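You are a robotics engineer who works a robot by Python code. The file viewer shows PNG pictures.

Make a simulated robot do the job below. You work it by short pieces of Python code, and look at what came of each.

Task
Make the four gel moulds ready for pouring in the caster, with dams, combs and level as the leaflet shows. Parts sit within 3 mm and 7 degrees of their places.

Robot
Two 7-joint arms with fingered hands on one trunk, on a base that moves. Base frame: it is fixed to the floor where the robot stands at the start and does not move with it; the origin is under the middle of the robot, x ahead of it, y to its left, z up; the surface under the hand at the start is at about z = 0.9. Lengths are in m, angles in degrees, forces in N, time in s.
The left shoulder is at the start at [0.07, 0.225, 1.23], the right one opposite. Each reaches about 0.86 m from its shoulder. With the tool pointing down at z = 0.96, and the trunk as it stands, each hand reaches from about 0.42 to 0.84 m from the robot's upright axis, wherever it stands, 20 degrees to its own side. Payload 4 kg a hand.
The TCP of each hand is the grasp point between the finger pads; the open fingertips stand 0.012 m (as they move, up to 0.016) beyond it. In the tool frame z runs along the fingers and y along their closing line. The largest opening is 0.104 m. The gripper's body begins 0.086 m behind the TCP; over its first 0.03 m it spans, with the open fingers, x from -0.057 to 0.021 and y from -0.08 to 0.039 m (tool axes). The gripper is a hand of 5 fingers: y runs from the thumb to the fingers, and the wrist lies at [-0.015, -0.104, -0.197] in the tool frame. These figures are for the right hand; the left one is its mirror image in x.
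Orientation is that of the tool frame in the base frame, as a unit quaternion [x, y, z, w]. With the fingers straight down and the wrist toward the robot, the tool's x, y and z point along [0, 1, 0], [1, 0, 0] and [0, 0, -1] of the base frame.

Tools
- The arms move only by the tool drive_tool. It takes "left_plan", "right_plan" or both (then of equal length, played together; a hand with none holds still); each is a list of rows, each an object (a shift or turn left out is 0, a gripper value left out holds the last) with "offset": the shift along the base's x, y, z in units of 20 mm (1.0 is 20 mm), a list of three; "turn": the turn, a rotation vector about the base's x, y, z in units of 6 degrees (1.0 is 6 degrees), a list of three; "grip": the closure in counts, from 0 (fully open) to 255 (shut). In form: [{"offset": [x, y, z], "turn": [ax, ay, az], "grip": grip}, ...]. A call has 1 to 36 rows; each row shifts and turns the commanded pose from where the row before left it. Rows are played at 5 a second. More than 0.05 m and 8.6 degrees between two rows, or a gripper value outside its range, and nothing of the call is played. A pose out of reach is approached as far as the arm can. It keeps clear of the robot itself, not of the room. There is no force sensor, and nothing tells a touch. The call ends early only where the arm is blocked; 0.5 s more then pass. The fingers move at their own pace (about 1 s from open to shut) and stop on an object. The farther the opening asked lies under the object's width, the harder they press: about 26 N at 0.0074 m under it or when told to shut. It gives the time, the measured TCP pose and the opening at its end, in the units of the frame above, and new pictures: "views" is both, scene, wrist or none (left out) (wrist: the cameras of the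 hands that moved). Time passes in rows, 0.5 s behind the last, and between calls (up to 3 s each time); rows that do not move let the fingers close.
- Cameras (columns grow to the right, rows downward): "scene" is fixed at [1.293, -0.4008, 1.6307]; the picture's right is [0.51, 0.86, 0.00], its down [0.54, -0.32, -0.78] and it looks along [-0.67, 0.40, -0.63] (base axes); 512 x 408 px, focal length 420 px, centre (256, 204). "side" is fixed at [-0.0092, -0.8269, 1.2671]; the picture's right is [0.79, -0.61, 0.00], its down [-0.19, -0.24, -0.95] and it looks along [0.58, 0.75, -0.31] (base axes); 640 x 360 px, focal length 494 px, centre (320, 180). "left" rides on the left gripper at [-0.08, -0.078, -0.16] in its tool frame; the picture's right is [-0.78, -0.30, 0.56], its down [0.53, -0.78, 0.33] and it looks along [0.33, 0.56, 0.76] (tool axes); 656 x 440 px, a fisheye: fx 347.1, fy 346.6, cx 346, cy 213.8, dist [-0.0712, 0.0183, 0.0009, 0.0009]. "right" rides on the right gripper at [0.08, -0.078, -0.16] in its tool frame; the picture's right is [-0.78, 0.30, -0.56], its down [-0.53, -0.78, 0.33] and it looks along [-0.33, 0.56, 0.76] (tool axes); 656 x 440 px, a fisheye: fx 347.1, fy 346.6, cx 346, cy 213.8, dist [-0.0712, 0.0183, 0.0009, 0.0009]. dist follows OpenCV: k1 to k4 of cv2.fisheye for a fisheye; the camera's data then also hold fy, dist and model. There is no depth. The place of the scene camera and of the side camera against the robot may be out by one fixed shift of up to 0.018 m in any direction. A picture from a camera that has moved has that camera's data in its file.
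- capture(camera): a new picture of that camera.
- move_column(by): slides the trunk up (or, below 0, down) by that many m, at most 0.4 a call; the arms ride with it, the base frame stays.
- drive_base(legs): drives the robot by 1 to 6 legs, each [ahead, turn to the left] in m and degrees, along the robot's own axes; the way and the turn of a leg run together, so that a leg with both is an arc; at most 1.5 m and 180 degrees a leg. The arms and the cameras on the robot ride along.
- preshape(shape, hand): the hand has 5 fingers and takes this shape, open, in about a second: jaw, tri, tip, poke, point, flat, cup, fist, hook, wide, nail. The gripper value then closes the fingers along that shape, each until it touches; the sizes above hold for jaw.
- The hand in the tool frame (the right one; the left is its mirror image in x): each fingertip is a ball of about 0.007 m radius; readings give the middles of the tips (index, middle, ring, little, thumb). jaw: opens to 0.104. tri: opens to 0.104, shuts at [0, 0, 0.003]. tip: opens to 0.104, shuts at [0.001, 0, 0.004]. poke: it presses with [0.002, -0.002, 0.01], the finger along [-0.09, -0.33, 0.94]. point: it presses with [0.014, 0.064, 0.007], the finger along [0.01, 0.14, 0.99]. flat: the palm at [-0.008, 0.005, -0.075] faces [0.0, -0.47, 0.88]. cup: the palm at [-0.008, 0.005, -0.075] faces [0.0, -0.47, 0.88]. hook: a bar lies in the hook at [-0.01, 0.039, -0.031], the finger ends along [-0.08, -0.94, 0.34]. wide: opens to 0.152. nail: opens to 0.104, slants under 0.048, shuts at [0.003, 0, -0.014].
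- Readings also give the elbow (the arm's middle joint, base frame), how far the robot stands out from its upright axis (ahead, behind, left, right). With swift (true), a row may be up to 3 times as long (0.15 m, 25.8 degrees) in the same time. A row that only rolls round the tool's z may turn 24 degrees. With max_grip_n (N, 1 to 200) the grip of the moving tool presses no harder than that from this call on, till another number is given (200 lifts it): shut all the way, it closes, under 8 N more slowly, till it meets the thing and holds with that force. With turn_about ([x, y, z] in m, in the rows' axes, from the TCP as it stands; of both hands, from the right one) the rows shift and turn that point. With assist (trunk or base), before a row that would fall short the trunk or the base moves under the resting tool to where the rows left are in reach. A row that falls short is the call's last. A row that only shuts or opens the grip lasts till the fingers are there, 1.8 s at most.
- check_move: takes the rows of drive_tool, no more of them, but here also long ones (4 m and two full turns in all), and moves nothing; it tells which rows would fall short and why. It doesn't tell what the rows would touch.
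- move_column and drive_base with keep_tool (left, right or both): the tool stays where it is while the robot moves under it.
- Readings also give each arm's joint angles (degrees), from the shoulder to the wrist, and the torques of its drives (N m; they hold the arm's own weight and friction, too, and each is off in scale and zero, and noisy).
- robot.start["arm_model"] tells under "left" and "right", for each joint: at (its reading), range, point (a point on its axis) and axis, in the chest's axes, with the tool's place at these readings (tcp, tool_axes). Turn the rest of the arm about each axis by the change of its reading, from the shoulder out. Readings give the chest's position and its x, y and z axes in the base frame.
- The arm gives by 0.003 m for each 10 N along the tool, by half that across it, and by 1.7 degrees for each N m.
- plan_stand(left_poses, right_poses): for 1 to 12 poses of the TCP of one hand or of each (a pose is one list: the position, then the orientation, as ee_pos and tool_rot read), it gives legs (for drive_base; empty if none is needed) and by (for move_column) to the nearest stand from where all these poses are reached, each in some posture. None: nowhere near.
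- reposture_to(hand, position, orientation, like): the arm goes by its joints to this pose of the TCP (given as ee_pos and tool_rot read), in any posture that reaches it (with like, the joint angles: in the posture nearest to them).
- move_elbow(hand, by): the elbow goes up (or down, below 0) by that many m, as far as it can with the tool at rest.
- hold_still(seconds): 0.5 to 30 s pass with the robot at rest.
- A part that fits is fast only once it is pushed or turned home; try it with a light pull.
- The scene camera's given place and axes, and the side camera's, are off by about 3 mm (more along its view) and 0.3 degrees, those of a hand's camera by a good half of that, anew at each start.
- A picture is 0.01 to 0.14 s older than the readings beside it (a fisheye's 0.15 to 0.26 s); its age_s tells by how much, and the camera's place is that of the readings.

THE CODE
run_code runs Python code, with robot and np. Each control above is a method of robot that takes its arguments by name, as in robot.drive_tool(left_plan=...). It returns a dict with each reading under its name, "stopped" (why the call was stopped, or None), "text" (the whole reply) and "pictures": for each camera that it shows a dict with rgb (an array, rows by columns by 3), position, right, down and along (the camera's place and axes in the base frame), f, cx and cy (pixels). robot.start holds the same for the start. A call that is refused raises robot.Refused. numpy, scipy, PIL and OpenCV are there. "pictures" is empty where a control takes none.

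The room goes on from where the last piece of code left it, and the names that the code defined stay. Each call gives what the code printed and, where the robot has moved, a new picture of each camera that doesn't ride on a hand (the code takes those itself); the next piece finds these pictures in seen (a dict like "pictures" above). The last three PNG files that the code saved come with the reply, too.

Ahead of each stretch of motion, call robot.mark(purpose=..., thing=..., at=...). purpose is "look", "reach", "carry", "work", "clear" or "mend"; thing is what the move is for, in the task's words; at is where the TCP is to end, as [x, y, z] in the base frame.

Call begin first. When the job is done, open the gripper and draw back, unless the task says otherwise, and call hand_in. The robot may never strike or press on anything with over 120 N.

Request:
begin()

```text
The code runs in /workdir/runs/start0.
time_s: 0.0
left_ee_pos: [0.5089, 0.341, 1.1264]
left_tool_rot: [0.707, 0.707, 0.0, 0.0]
left_finger_gap: 0.1036
left_shape: jaw
left_fingertips: [[-0.006, 0.058, 0.0029], [0.0111, 0.0593, 0.004], [0.028, 0.0599, 0.0], [0.043, 0.0571, -0.0192], [0.0008, -0.0582, 0.002]]
left_joint angles: [45.9, 53.3, -11.5, 116.7, 56.7, -104.9, 28.9]
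left_joint torques: [12.82, 5.19, 2.89, 2.17, -0.41, 0.88, 0.0]
left_elbow: [0.2287, 0.4869, 1.1062]
right_ee_pos: [0.5995, -0.1186, 1.1734]
right_tool_rot: [0.707, 0.707, 0.0, 0.001]
right_finger_gap: 0.1035
right_shape: jaw
right_fingertips: [[0.0058, 0.0583, 0.0035], [-0.0106, 0.0596, 0.0046], [-0.0283, 0.0586, -0.0002], [-0.0428, 0.057, -0.0195], [-0.0002, -0.0595, 0.0025]]
right_joint angles: [91.8, 32.1, -67.3, 96.5, -118.9, 95.0, -122.9]
right_joint torques: [16.51, -1.23, 6.69, -0.56, -0.71, -0.38, -0.11]
right_elbow: [0.3622, -0.3861, 1.2489]
trunk travel left (down, up): [-0.725, 0.215]
robot x, y, heading: [0.0003, -0.0008, -0.2]
stands out: [0.675, 0.27, 0.568, 0.461]
chest position: [0.0007, 0.0005, 1.2304]
chest axes: [[1.0, 0.0, -0.0002], [0.0, 1.0, -0.0001], [0.0002, 0.0001, 1.0]]
at 0 s; pictures: scene, side
```

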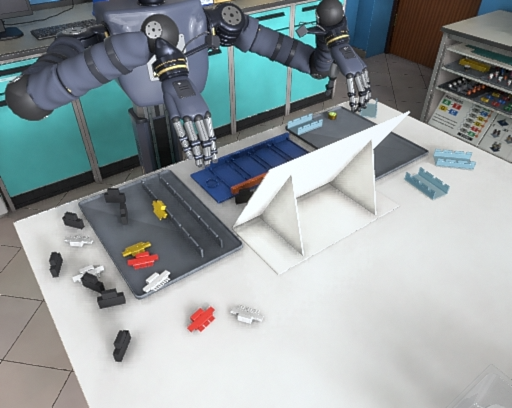

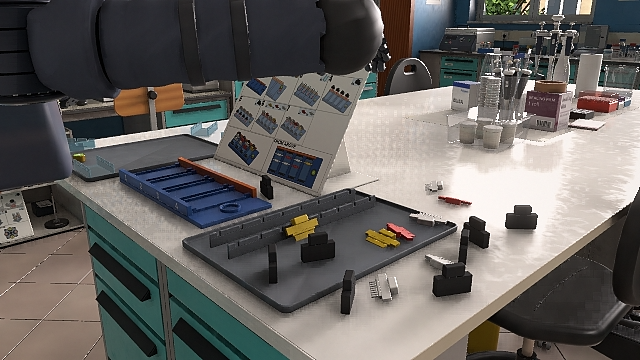

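```python
from PIL import Image
import json
print(robot.start.keys())
print(robot.start['arm_model'])
pics={}
for c in ['scene','side','left','right']:
    r=robot.capture(camera=c)
    p=r['pictures'][c]; pics[c]=p
    print(c,{k:v for k,v in p.items() if k!='rgb'})
def up(p,name,s=2,box=None):
    im=Image.fromarray(np.asarray(p['rgb'] if isinstance(p,dict) else p).astype(np.uint8))
    if box: im=im.crop(box)
    im=im.resize((int(im.width*s),int(im.height*s)),Image.LANCZOS); im.save(name)
up(pics['left'],'l.png');up(pics['right'],'r.png');up(pics['side'],'s.png',5,(200,60,380,210))
```

```text
dict_keys(['stopped', 'text', 'time_s', 'left_ee_pos', 'left_tool_rot', 'left_finger_gap', 'left_shape', 'left_fingertips', 'left_joint angles', 'left_joint torques', 'left_elbow', 'right_ee_pos', 'right_tool_rot', 'right_finger_gap', 'right_shape', 'right_fingertips', 'right_joint angles', 'right_joint torques', 'right_elbow', 'trunk travel left (down, up)', 'robot x, y, heading', 'stands out', 'chest position', 'chest axes', 'pictures', 'arm_model'])
{'left': {'at': [45.86, 53.32, -11.55, 116.67, 56.67, -104.94, 28.92], 'range': [[-66.0, 170.0], [-23.0, 147.0], [-147.0, 147.0], [2.0, 144.0], [-164.0, 164.0], [-115.0, 115.0], [-172.0, 172.0]], 'point': [[0.0698, 0.1549, 0.0001], [0.0698, 0.2249, 0.0001], [0.1122, 0.3043, -0.0411], [0.2272, 0.4872, -0.1253], [0.2936, 0.4541, -0.0565], [0.4033, 0.3557, 0.0943], [0.4364, 0.3557, 0.0504]], 'axis': [[0.0, -1.0, -0.0001], [0.6963, -0.0001, 0.7177], [-0.4287, -0.802, 0.4158], [0.4246, -0.5852, -0.6909], [-0.5202, 0.4669, -0.7151], [-0.3858, -0.8755, -0.291], [-0.6021, -0.0001, 0.7985]], 'slides': [False, False, False, False, False, False, False], 'tcp': [0.5078, 0.3407, -0.1029], 'tool_axes': [[-0.0004, 1.0, -0.0002], [1.0, 0.0004,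 0.0003], [0.0003, -0.0002, -1.0]]}, 'right': {'at': [91.82, 32.11, -67.33, 96.5, -118.89, 95.01, -122.86], 'range': [[-66.0, 170.0], [-23.0, 147.0], [-147.0, 147.0], [2.0, 144.0], [-164.0, 164.0], [-115.0, 115.0], [-172.0, 172.0]], 'point': [[0.0698, -0.1551, 0.0001], [0.0698, -0.2251, 0.0001], [0.1536, -0.2777, 0.0027], [0.3587, -0.3849, 0.017], [0.4142, -0.3107, 0.0577], [0.4941, -0.1343, 0.141], [0.5272, -0.1343, 0.0971]], 'axis': [[0.0, -1.0, -0.0001], [0.032, 0.0001, -0.9995], [0.8466, -0.5315, 0.0271], [-0.2342, -0.3265, 0.9157], [0.379, 0.8367, 0.3953], [-0.6707, 0.5427, -0.5056], [0.602, 0.0002, -0.7985]], 'slides': [False, False, False, False, False, False, False], 'tcp': [0.5986, -0.1193, -0.0562], 'tool_axes': [[-0.0001, 1.0, 0.0001], [1.0, 0.0001, 0.0003], [0.0003, 0.0001, -1.0]]}}
scene {'position': array([ 1.293 , -0.4008,  1.6307]), 'right': array([0.5107, 0.8597, 0.    ]), 'down': array([ 0.54  , -0.3208, -0.7781]), 'along': array([-0.669 ,  0.3974, -0.6281]), 'f': 419.6, 'cx': 256.0, 'cy': 204.0, 'age_s': 0.028}
side {'position': array([-0.0092, -0.8269,  1.2671]), 'right': array([ 0.7907, -0.6122,  0.    ]), 'down': array([-0.1887, -0.2437, -0.9513]), 'along': array([ 0.5824,  0.7522, -0.3083]), 'f': 494.5, 'cx': 320.0, 'cy': 180.0, 'age_s': 0.035}
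left {'position': array([0.4308, 0.2614, 1.2873]), 'right': array([-0.2959, -0.7763, -0.5566]), 'down': array([-0.7767,  0.5348, -0.3331]), 'along': array([ 0.5562,  0.3336, -0.7612]), 'f': 347.1, 'cx': 346.0, 'cy': 213.8, 'fy': 346.6, 'dist': array([-0.0712,  0.0183,  0.0009,  0.0009]), 'model': 'fisheye', 'age_s': 0.229}
right {'position': array([ 0.5226, -0.0397,  1.334 ]), 'right': array([ 0.2969, -0.7755,  0.5572]), 'down': array([-0.7768, -0.5355, -0.3313]), 'along': array([ 0.5553, -0.3345, -0.7614]), 'f': 347.1, 'cx': 346.0, 'cy': 213.8, 'fy': 346.6, 'dist': array([-0.0712,  0.0183,  0.0009,  0.0009]), 'model': 'fisheye', 'age_s': 0.223}
at 0 s; pictures: l.png, r.png, s.png
```

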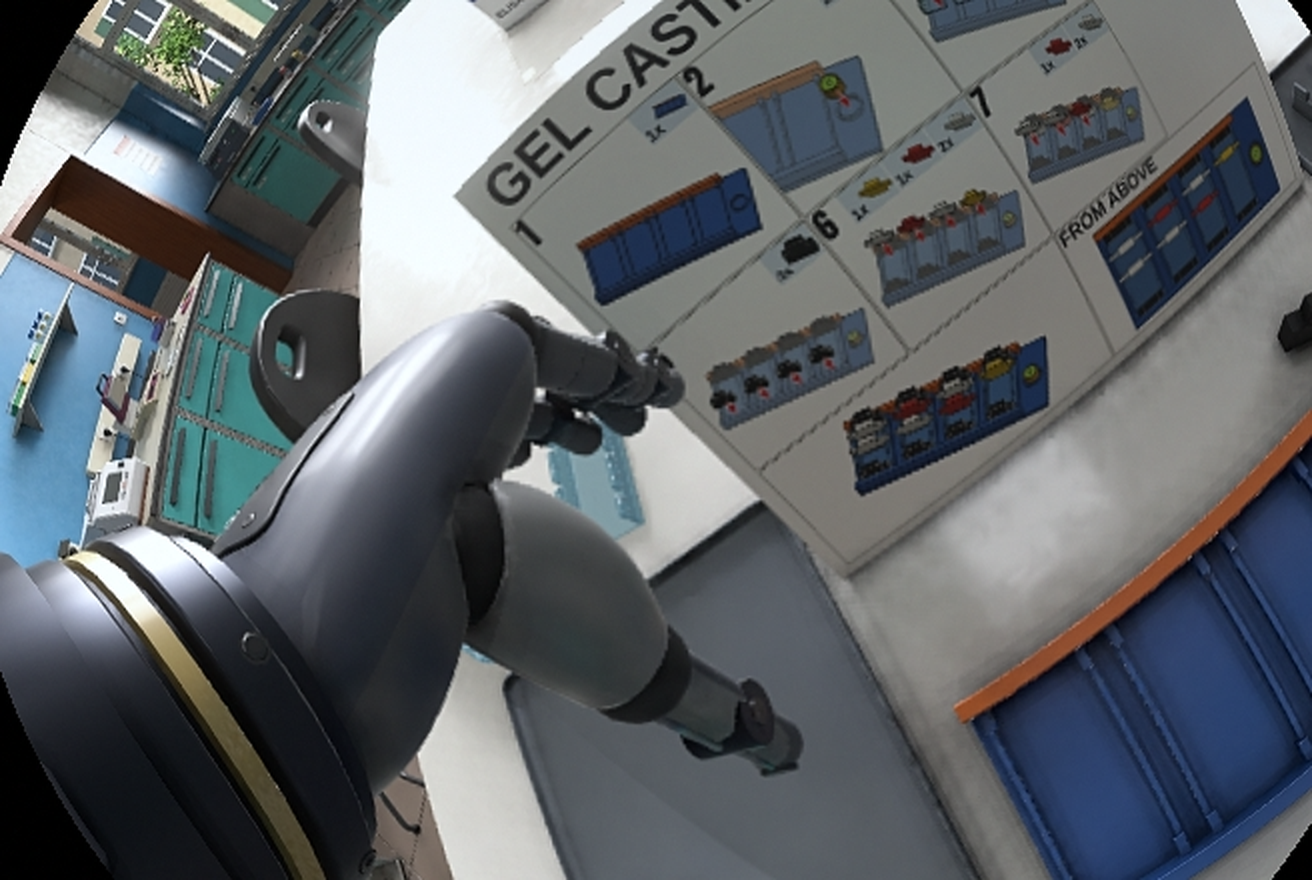

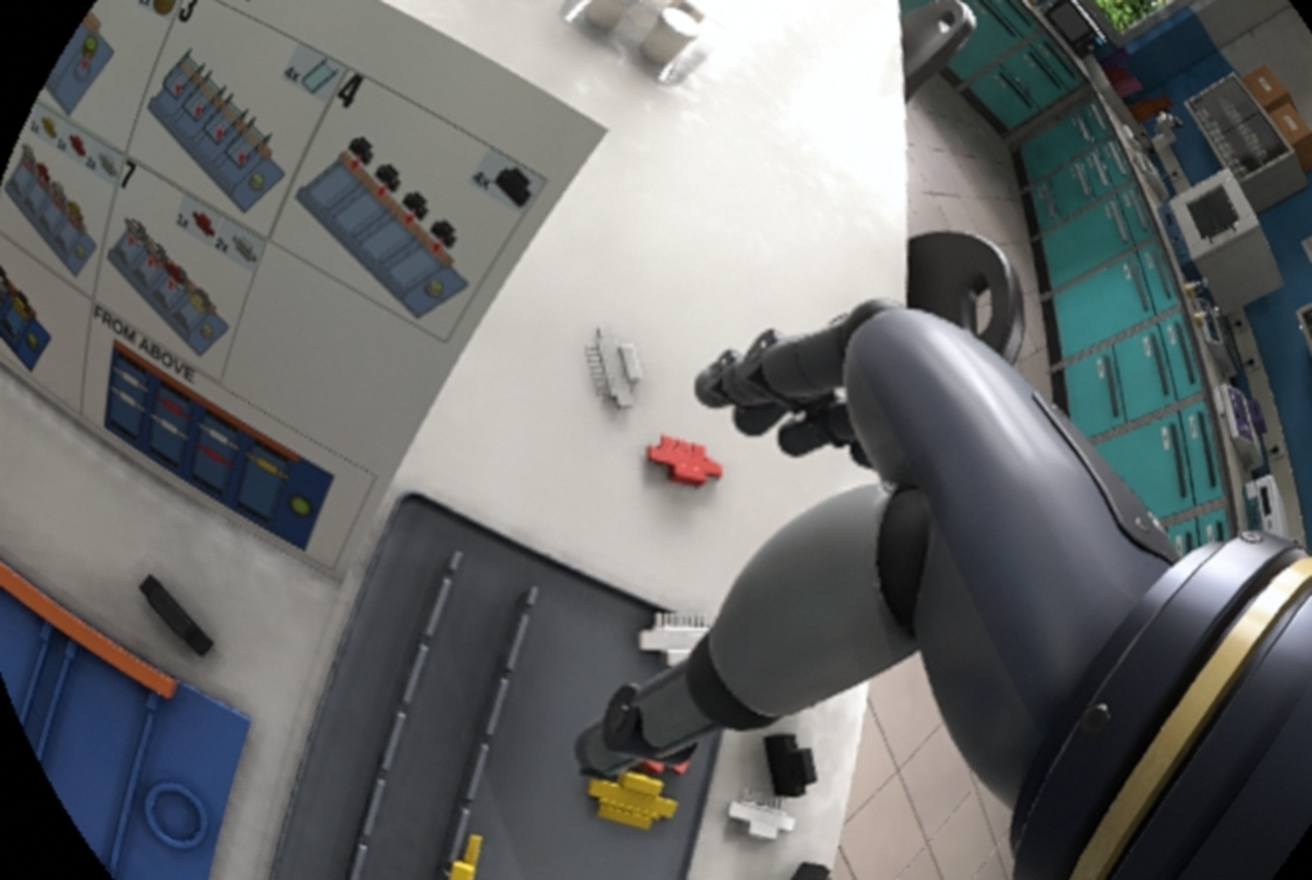

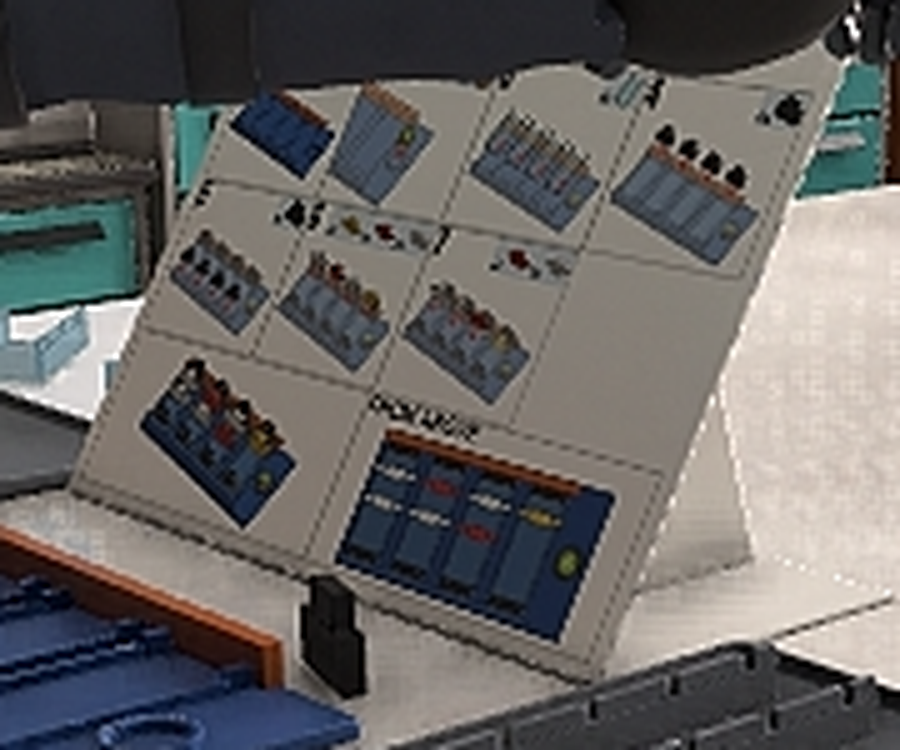

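```python
import cv2
from scipy.spatial.transform import Rotation as Rot
def proj(p,P):
    P=np.atleast_2d(np.asarray(P,float)); d=P-np.asarray(p['position'])
    x=d@np.asarray(p['right']); y=d@np.asarray(p['down']); z=d@np.asarray(p['along'])
    if p.get('model')=='fisheye':
        r=np.hypot(x,y); th=np.arctan2(r,z); k=p['dist']
        td=th*(1+k[0]*th**2+k[1]*th**4+k[2]*th**6+k[3]*th**8)
        s=td/np.maximum(r,1e-9)
        return np.stack([p['cx']+p['f']*x*s,p['cy']+p['fy']*y*s],-1)
    return np.stack([p['cx']+p['f']*x/z,p['cy']+p['f']*y/z],-1)
def ray(p,u,v):
    if p.get('model')=='fisheye':
        a=(u-p['cx'])/p['f']; b=(v-p['cy'])/p['fy']; td=np.hypot(a,b); k=p['dist']; th=td
        for i in range(20):
            th=td/(1+k[0]*th**2+k[1]*th**4+k[2]*th**6+k[3]*th**8)
        s=np.sin(th)/max(td,1e-9); d=np.array([a*s,b*s,np.cos(th)])
    else:
        d=np.array([(u-p['cx'])/p['f'],(v-p['cy'])/p['f'],1.0])
    w=d[0]*np.asarray(p['right'])+d[1]*np.asarray(p['down'])+d[2]*np.asarray(p['along'])
    return w/np.linalg.norm(w)
def hit(p,u,v,z):
    w=ray(p,u,v); o=np.asarray(p['position']); return o+w*(z-o[2])/w[2]
def tri(obs):
    A=np.zeros((3,3));b=np.zeros(3)
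    for p,u,v in obs:
        w=ray(p,u,v); M=np.eye(3)-np.outer(w,w); A+=M; b+=M@np.asarray(p['position'])
    X=np.linalg.solve(A,b)
    return X,[np.round(proj(p,X)[0]-[u,v],1) for p,u,v in obs]
def plane_view(p,O,ex,ey,W,H,res):
    uu,vv=np.meshgrid(np.arange(W),np.arange(H))
    P=np.asarray(O)+uu.reshape(-1,1)*res*np.asarray(ex)+vv.reshape(-1,1)*res*np.asarray(ey)
    q=proj(p,P).astype(np.float32).reshape(H,W,2)
    return cv2.remap(np.asarray(p['rgb']).astype(np.uint8),q[...,0],q[...,1],cv2.INTER_CUBIC)
def ortho(p,x0,x1,y0,y1,z,res=0.001,name=None,grid=0.05,gam=1.0):
    # up = +x, left = +y
    W=int(round((y1-y0)/res));H=int(round((x1-x0)/res))
    im=plane_view(p,[x1,y1,z],[0,-1,0],[-1,0,0],W,H,res)
    if gam!=1: im=(255*(im/255.)**gam).astype(np.uint8)
    im=np.ascontiguousarray(im)
    if grid:
        for x in np.arange(np.ceil(x0/grid-1e-6)*grid,x1,grid):
            v=int(round((x1-x)/res)); cv2.line(im,(0,v),(8,v),(255,0,255),1); cv2.putText(im,'%.3g'%x,(10,v+4),0,0.4,(255,0,255),1)
            for y in np.arange(np.ceil(y0/grid-1e-6)*grid,y1,grid):
                u=int(round((y1-y)/res)); cv2.drawMarker(im,(u,v),(255,0,255),cv2.MARKER_CROSS,5,1)
        for y in np.arange(np.ceil(y0/grid-1e-6)*grid,y1,grid):
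            u=int(round((y1-y)/res)); cv2.putText(im,'%.3g'%round(y,4),(u-14,12),0,0.4,(255,0,255),1)
    if name: Image.fromarray(im).save(name)
    return im
up(pics['scene'],'a.png',5,(30,150,280,380))
up(pics['scene'],'b.png',5,(180,80,490,230))
up(pics['side'],'c.png',4,(170,160,560,330))
```

```text
at 0 s; pictures: a.png, b.png, c.png
```

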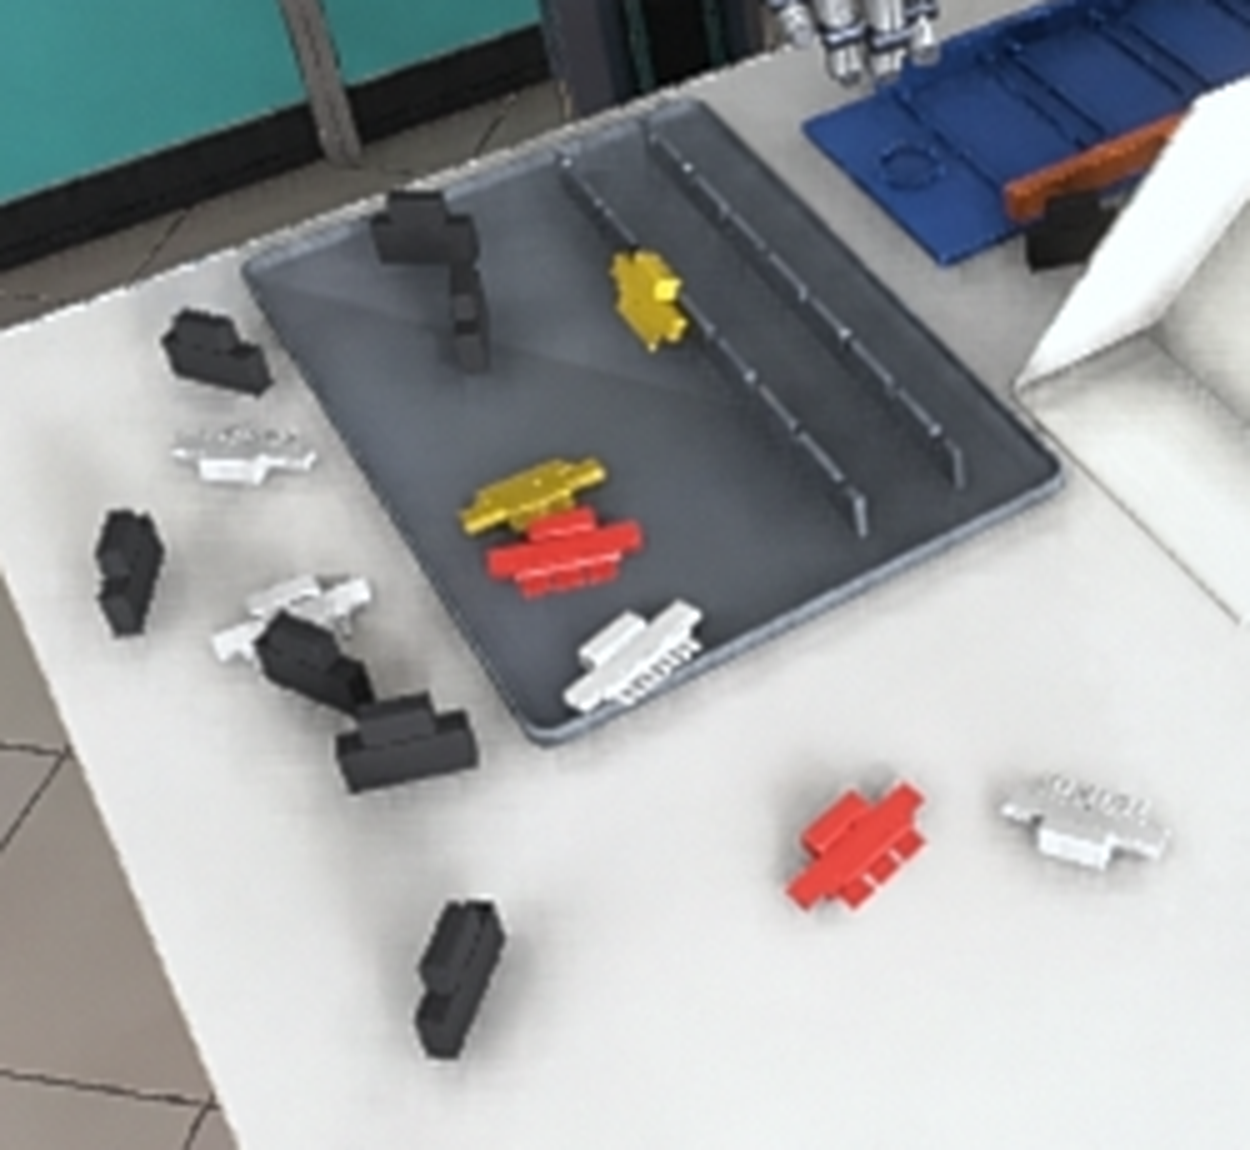

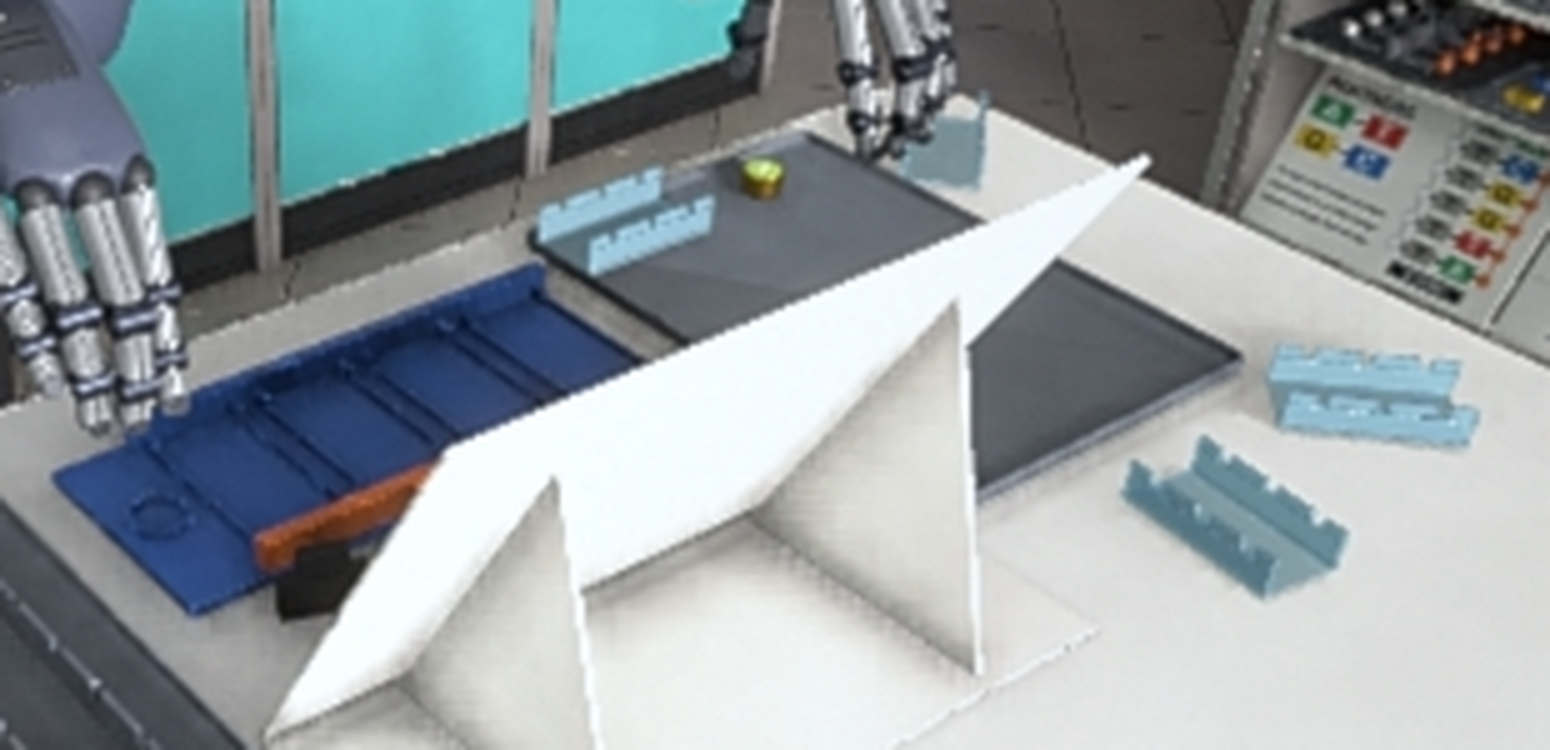

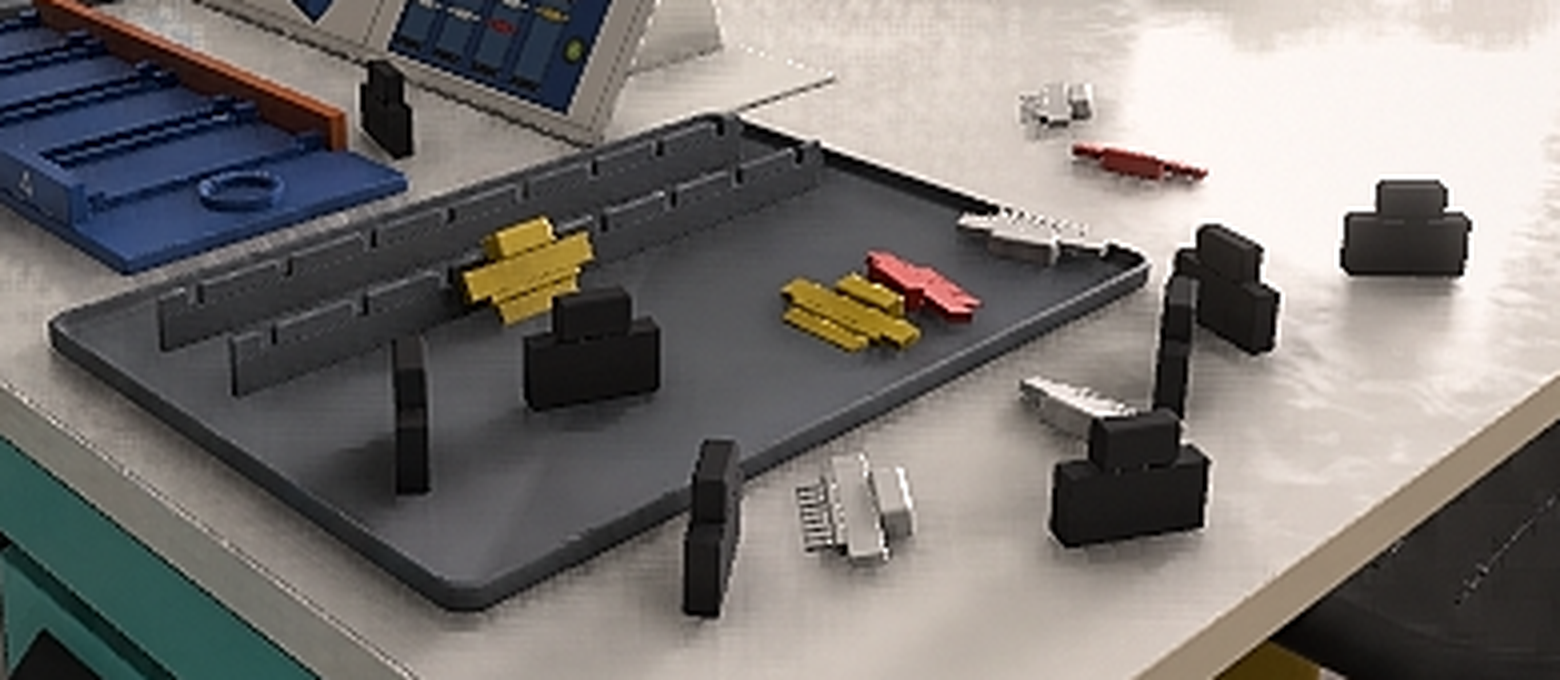

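```python
S,D,L,Rr=pics['scene'],pics['side'],pics['left'],pics['right']
def z5(u,v,s,box): return (box[0]+(u+0.5)/s-0.5, box[1]+(v+0.5)/s-0.5)
B0=(0,0)
# leaflet corners
print('leaf top-left',tri([(L,*z5(456,195,2,B0)),(S,*z5(1147,157,5,(180,80)))]))
print('leaf top-right',tri([(Rr,*z5(607,129,2,B0)),(S,*z5(449,451,5,(180,80)))]))
print('leaf bot-right',tri([(Rr,*z5(338,582,2,B0)),(S,*z5(266,740,5,(180,80))),(D,*z5(598,684,5,(200,60)))]))
print('leaf bot-left',tri([(L,*z5(846,578,2,B0)),(D,*z5(70,492,5,(200,60)))]))
print('caster far right corner',tri([(Rr,*z5(249,717,2,B0)),(S,*z5(195,608,5,(180,80))),(D,*z5(405,180,4,(170,160)))]))
print('ring',tri([(Rr,*z5(176,815,2,B0)),(S,*z5(161,513,5,(180,80))),(D,*z5(240,186,4,(170,160)))]))
print('red comb',tri([(Rr,*z5(684,460,2,B0)),(S,*z5(858,845,5,(30,150))),(D,*z5(1138,161,4,(170,160)))]))
```

```text
leaf top-left (array([0.69077685, 0.37892942, 1.17325986]), [array([-3. , -0.3]), array([-0.8,  0.9])])
leaf top-right (array([ 0.72933045, -0.03521164,  1.17394992]), [array([0.4, 0.8]), array([ 0.3, -0.2])])
leaf bot-right (array([ 0.58758209, -0.04833261,  0.91538636]), [array([1.8, 1.5]), array([0.6, 1.1]), array([-1.5, -1.1])])
leaf bot-left (array([0.55285699, 0.36863836, 0.91171526]), [array([ 0., -0.]), array([0., 0.])])
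caster far right corner (array([ 0.48081991, -0.03336787,  0.91888123]), [array([-0.2,  4.1]), array([0.9, 1.8]), array([-0. , -1.9])])
ring (array([ 0.40110146, -0.01434986,  0.92687572]), [array([-0.8,  4. ]), array([0.8, 1.4]), array([ 0.8, -1.2])])
red comb (array([ 0.79755061, -0.23227096,  0.91397405]), [array([2.3, 2.6]), array([1.3, 2.1]), array([-2.1, -1.2])])
at 0 s; pictures: none, as the robot has not moved
```

```python
TL=np.array([0.692,0.379,1.173]);TR=np.array([0.729,-0.035,1.174]);BL=np.array([0.552,0.368,0.912])
ex=(TR-TL)/np.linalg.norm(TR-TL); ey=BL-TL; ey-=ex*(ey@ex); ey/=np.linalg.norm(ey)
def avg(cam,n=8):
    ps=[robot.capture(camera=cam)['pictures'][cam] for i in range(n)]
    p=dict(ps[-1]); p['rgb']=np.mean([np.asarray(q['rgb'],float) for q in ps],0).round().astype(np.uint8); return p
L=avg('left');Rr=avg('right');S=avg('scene');D=avg('side')
L0,R0,S0,D0=L,Rr,S,D
for p,n in((L,'a.png'),(Rr,'b.png')):
    im=plane_view(p,TL-0.005*ex-0.005*ey,ex,ey,1420,1040,0.0003)
    im=np.clip(im*1.6,0,255).astype(np.uint8)
    Image.fromarray(im).save(n)
```

```text
at 0 s; pictures: a.png, b.png
```

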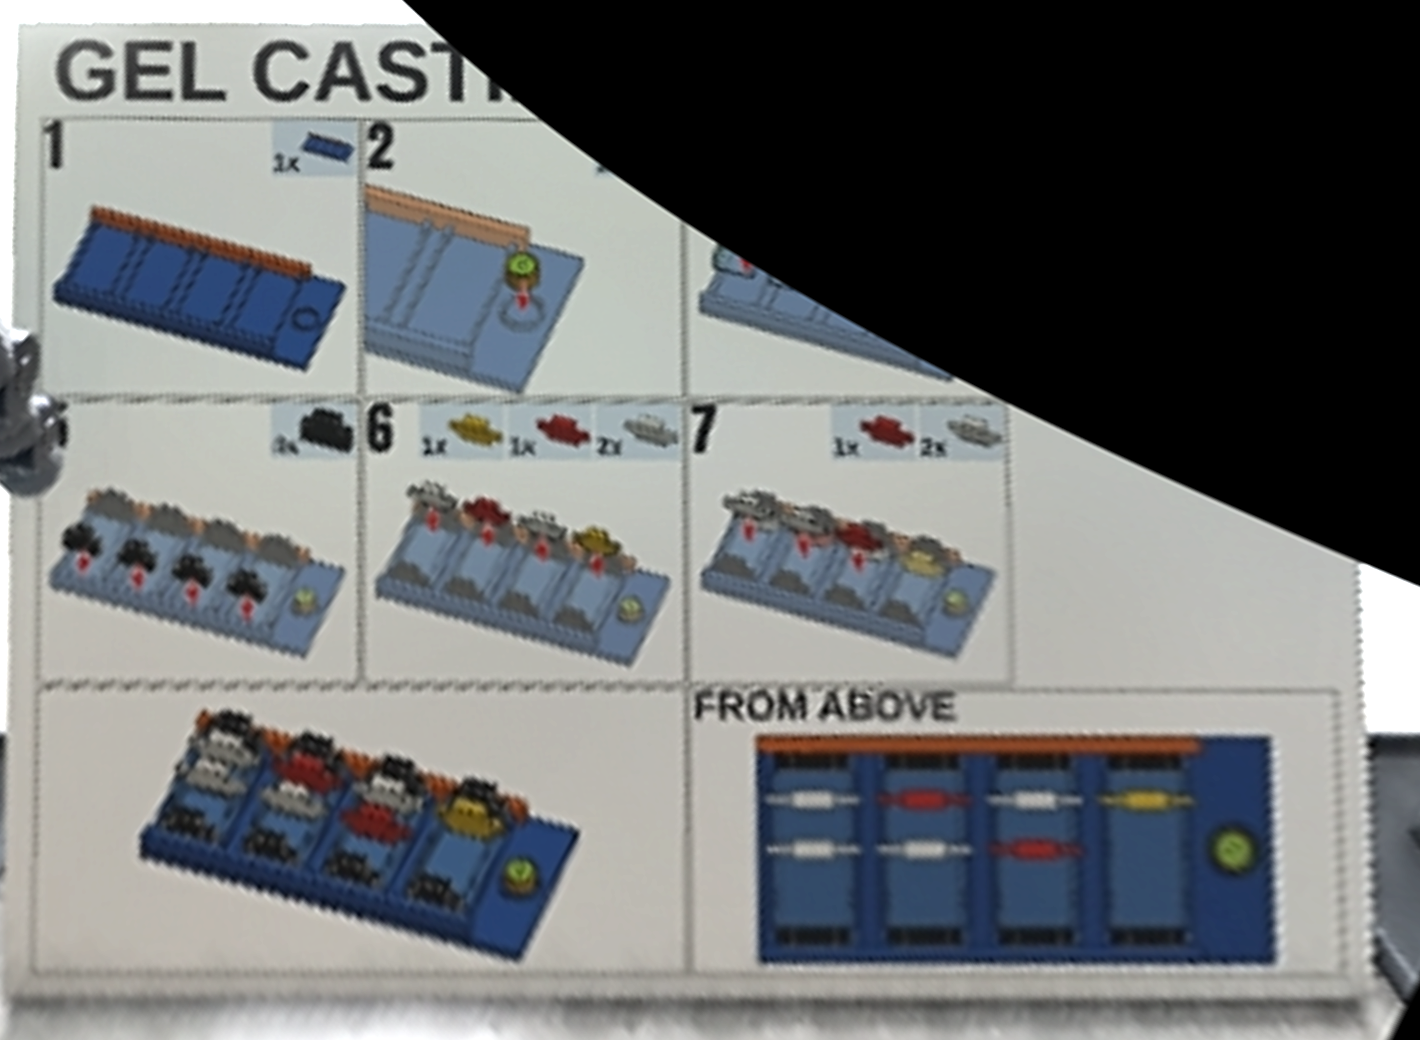

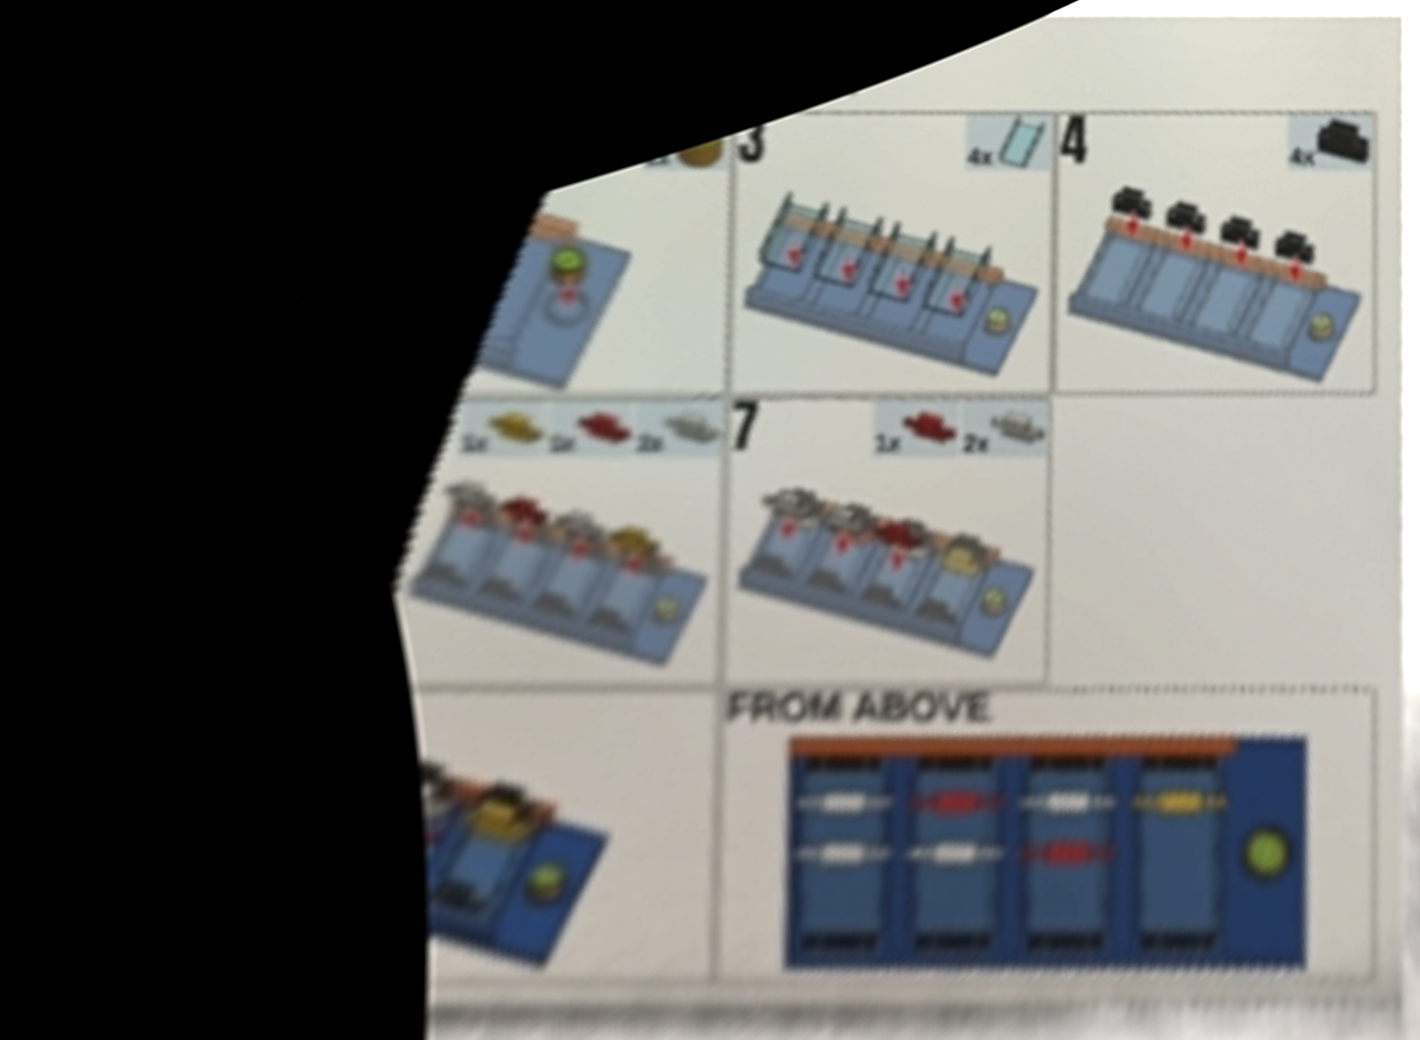

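```python
ortho(S,0.25,0.95,-0.65,0.8,0.91,0.001,'a.png')
ortho(D,0.25,0.95,-0.65,0.8,0.91,0.001,'b.png')
a=ortho(L,0.25,0.95,0.1,0.8,0.91,0.001);b=ortho(Rr,0.25,0.95,-0.65,0.1,0.91,0.001)
Image.fromarray(np.hstack([a,b])).save('c.png')
```

```text
at 0 s; pictures: a.png, b.png, c.png
```

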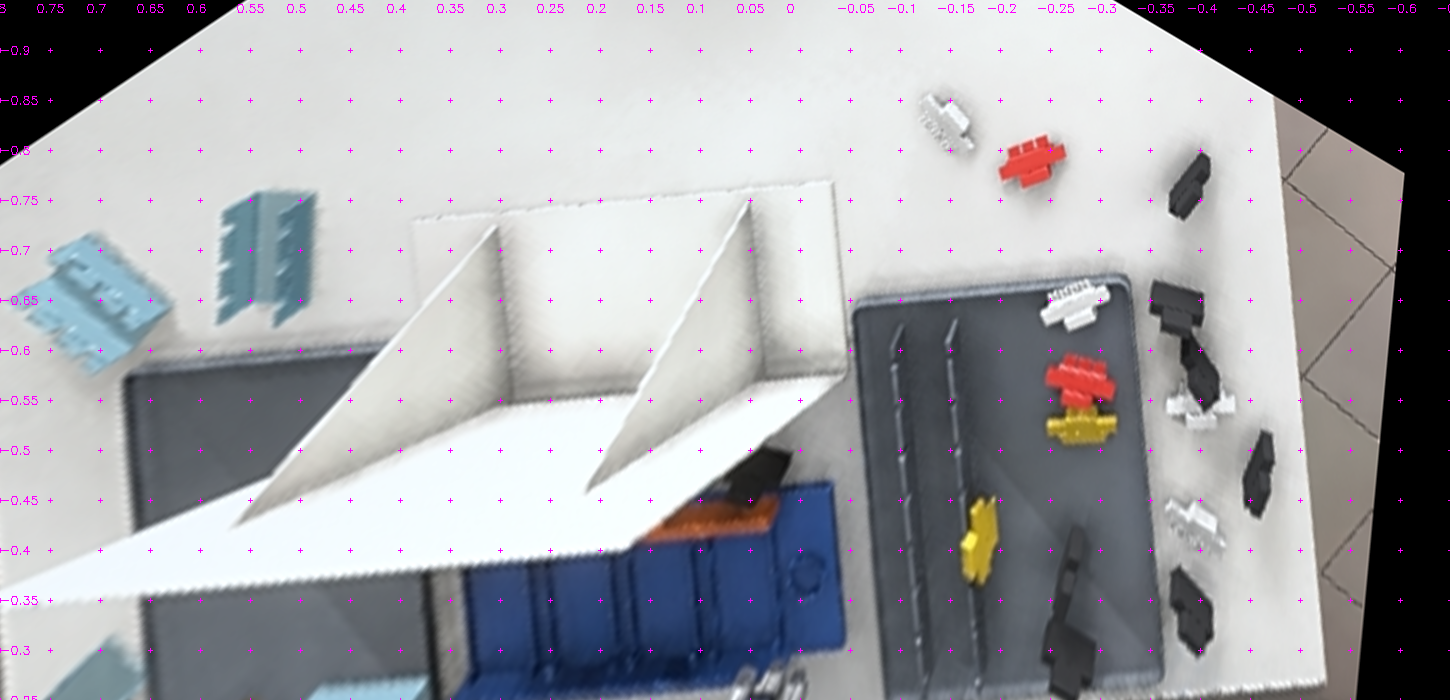

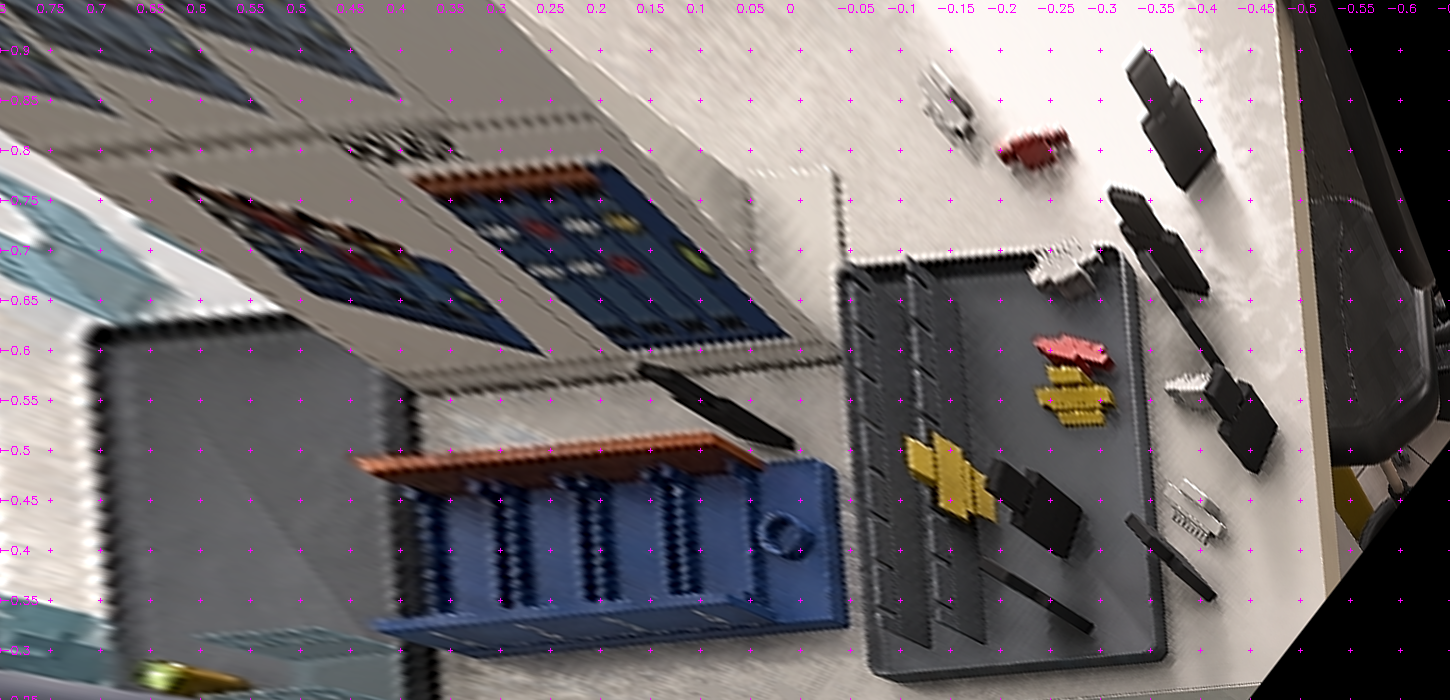

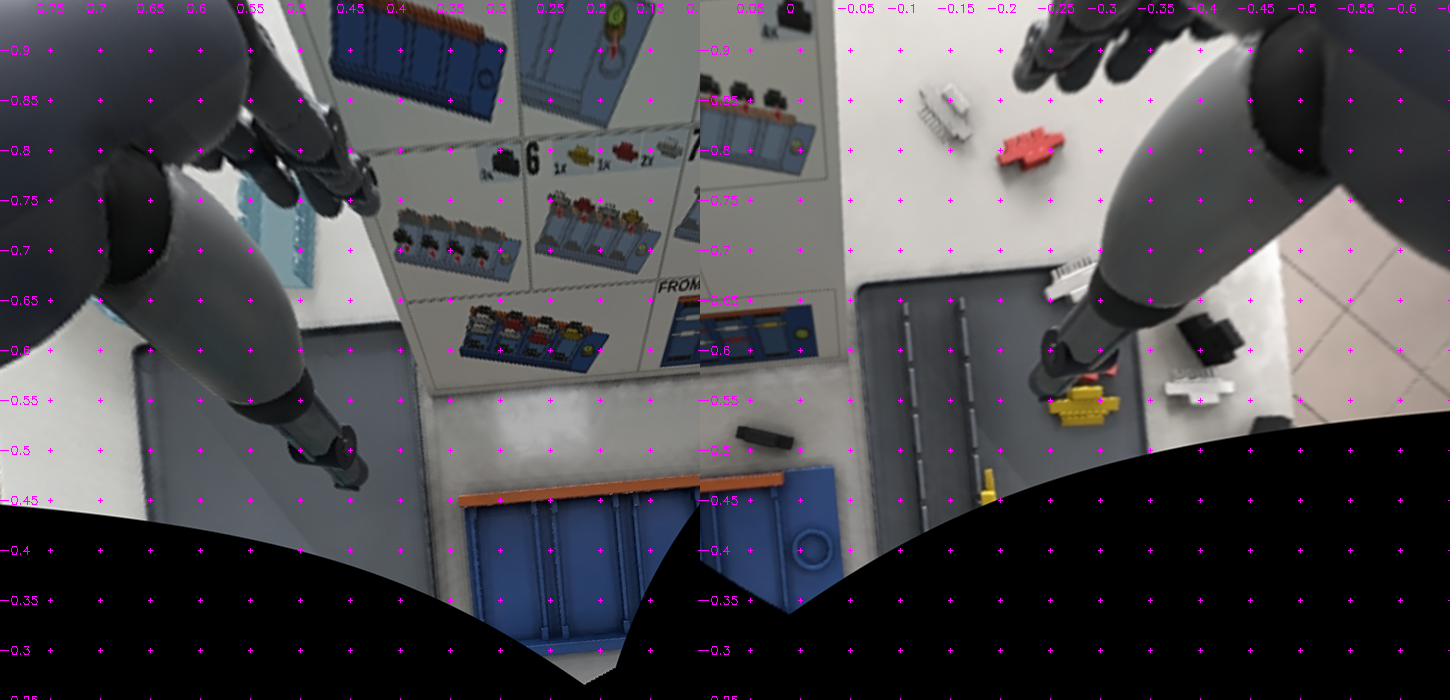

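```python
import time
AM=robot.start['arm_model']
def rotm(a,t):
    a=np.asarray(a,float);a=a/np.linalg.norm(a);K=np.array([[0,-a[2],a[1]],[a[2],0,-a[0]],[-a[1],a[0],0]])
    return np.eye(3)+np.sin(t)*K+(1-np.cos(t))*K@K
def fk(h,q,full=False):
    m=AM[h];R=np.eye(3);t=np.zeros(3);pts=[];axs=[]
    for i in range(7):
        a=np.array(m['axis'][i]);p=np.array(m['point'][i])
        pts.append(R@p+t);axs.append(R@a)
        Ri=rotm(a,np.radians(q[i]-m['at'][i]));ti=p-Ri@p
        t=R@ti+t;R=R@Ri
    P=R@np.array(m['tcp'])+t;Q=R@np.array(m['tool_axes']).T
    return (P,Q,np.array(pts),np.array(axs)) if full else (P,Q)
for h in ('left','right'):
    P,Q,pts,axs=fk(h,AM[h]['at'],True)
    print(h,np.round(np.linalg.norm(np.diff(pts,axis=0),axis=1),3),np.round((pts-P)@Q,3),np.round(axs@Q,2))
    P,Q,pts,axs=fk(h,[0]*7,True);print(np.round(pts,3),np.round(axs,2),P,np.round(Q,2))
print(robot.start['text'][-300:])
up(S,'a.png',10,(275,90,395,150))
up(D,'b.png',8,(50,110,230,190))
ortho(S,0.15,0.8,0.3,0.85,0.905,0.0006,'c.png')
```

```text
left [0.07  0.099 0.232 0.101 0.211 0.055] [[-0.186 -0.438 -0.103]
 [-0.116 -0.438 -0.103]
 [-0.036 -0.396 -0.062]
 [ 0.147 -0.281  0.022]
 [ 0.113 -0.214 -0.046]
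 [ 0.015 -0.104 -0.197]
 [ 0.015 -0.071 -0.153]] [[-1.   -0.    0.  ]
 [-0.    0.7  -0.72]
 [-0.8  -0.43 -0.42]
 [-0.59  0.42  0.69]
 [ 0.47 -0.52  0.71]
 [-0.88 -0.39  0.29]
 [-0.   -0.6  -0.8 ]]
[[ 0.07   0.155  0.   ]
 [ 0.07   0.225  0.   ]
 [ 0.07   0.225 -0.099]
 [ 0.09   0.225 -0.33 ]
 [ 0.07   0.225 -0.429]
 [ 0.07   0.225 -0.64 ]
 [ 0.07   0.225 -0.695]] [[ 0. -1. -0.]
 [ 1. -0.  0.]
 [-0. -0.  1.]
 [ 0. -1. -0.]
 [-0. -0.  1.]
 [-0. -1. -0.]
 [-0. -0.  1.]] [ 0.03461085  0.21003109 -0.86031705] [[ 0.   0.8 -0.6]
 [ 1.   0.   0. ]
 [ 0.  -0.6 -0.8]]
right [0.07  0.099 0.232 0.101 0.211 0.055] [[-0.036 -0.529 -0.056]
 [-0.106 -0.529 -0.056]
 [-0.158 -0.445 -0.059]
 [-0.266 -0.24  -0.073]
 [-0.191 -0.184 -0.114]
 [-0.015 -0.104 -0.197]
 [-0.015 -0.071 -0.153]] [[-1.   -0.    0.  ]
 [-0.    0.03  1.  ]
 [-0.53  0.85 -0.03]
 [-0.33 -0.23 -0.92]
 [ 0.84  0.38 -0.4 ]
 [ 0.54 -0.67  0.51]
 [ 0.    0.6   0.8 ]]
[[ 0.07  -0.155  0.   ]
 [ 0.07  -0.225  0.   ]
 [ 0.07  -0.225 -0.099]
 [ 0.09  -0.225 -0.33 ]
 [ 0.07  -0.225 -0.429]
 [ 0.07  -0.225 -0.64 ]
 [ 0.07  -0.225 -0.695]] [[ 0. -1. -0.]
 [-1.  0. -0.]
 [ 0.  0. -1.]
 [ 0. -1. -0.]
 [ 0.  0. -1.]
 [ 0. -1. -0.]
 [ 0.  0. -1.]] [ 0.03464527 -0.21009547 -0.86028366] [[-0.   0.8 -0.6]
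 [ 1.   0.  -0. ]
 [ 0.  -0.6 -0.8]]
.38, -0.11]
right_elbow: [0.3622, -0.3861, 1.2489]
trunk travel left (down, up): [-0.725, 0.215]
robot x, y, heading: [0.0003, -0.0008, -0.2]
stands out: [0.675, 0.27, 0.568, 0.461]
chest position: [0.0007, 0.0005, 1.2304]
chest axes: [[1.0, 0.0, -0.0002], [0.0, 1.0, -0.0001], [0.0002, 0.0001, 1.0]]
at 0 s; pictures: a.png, b.png, c.png
```

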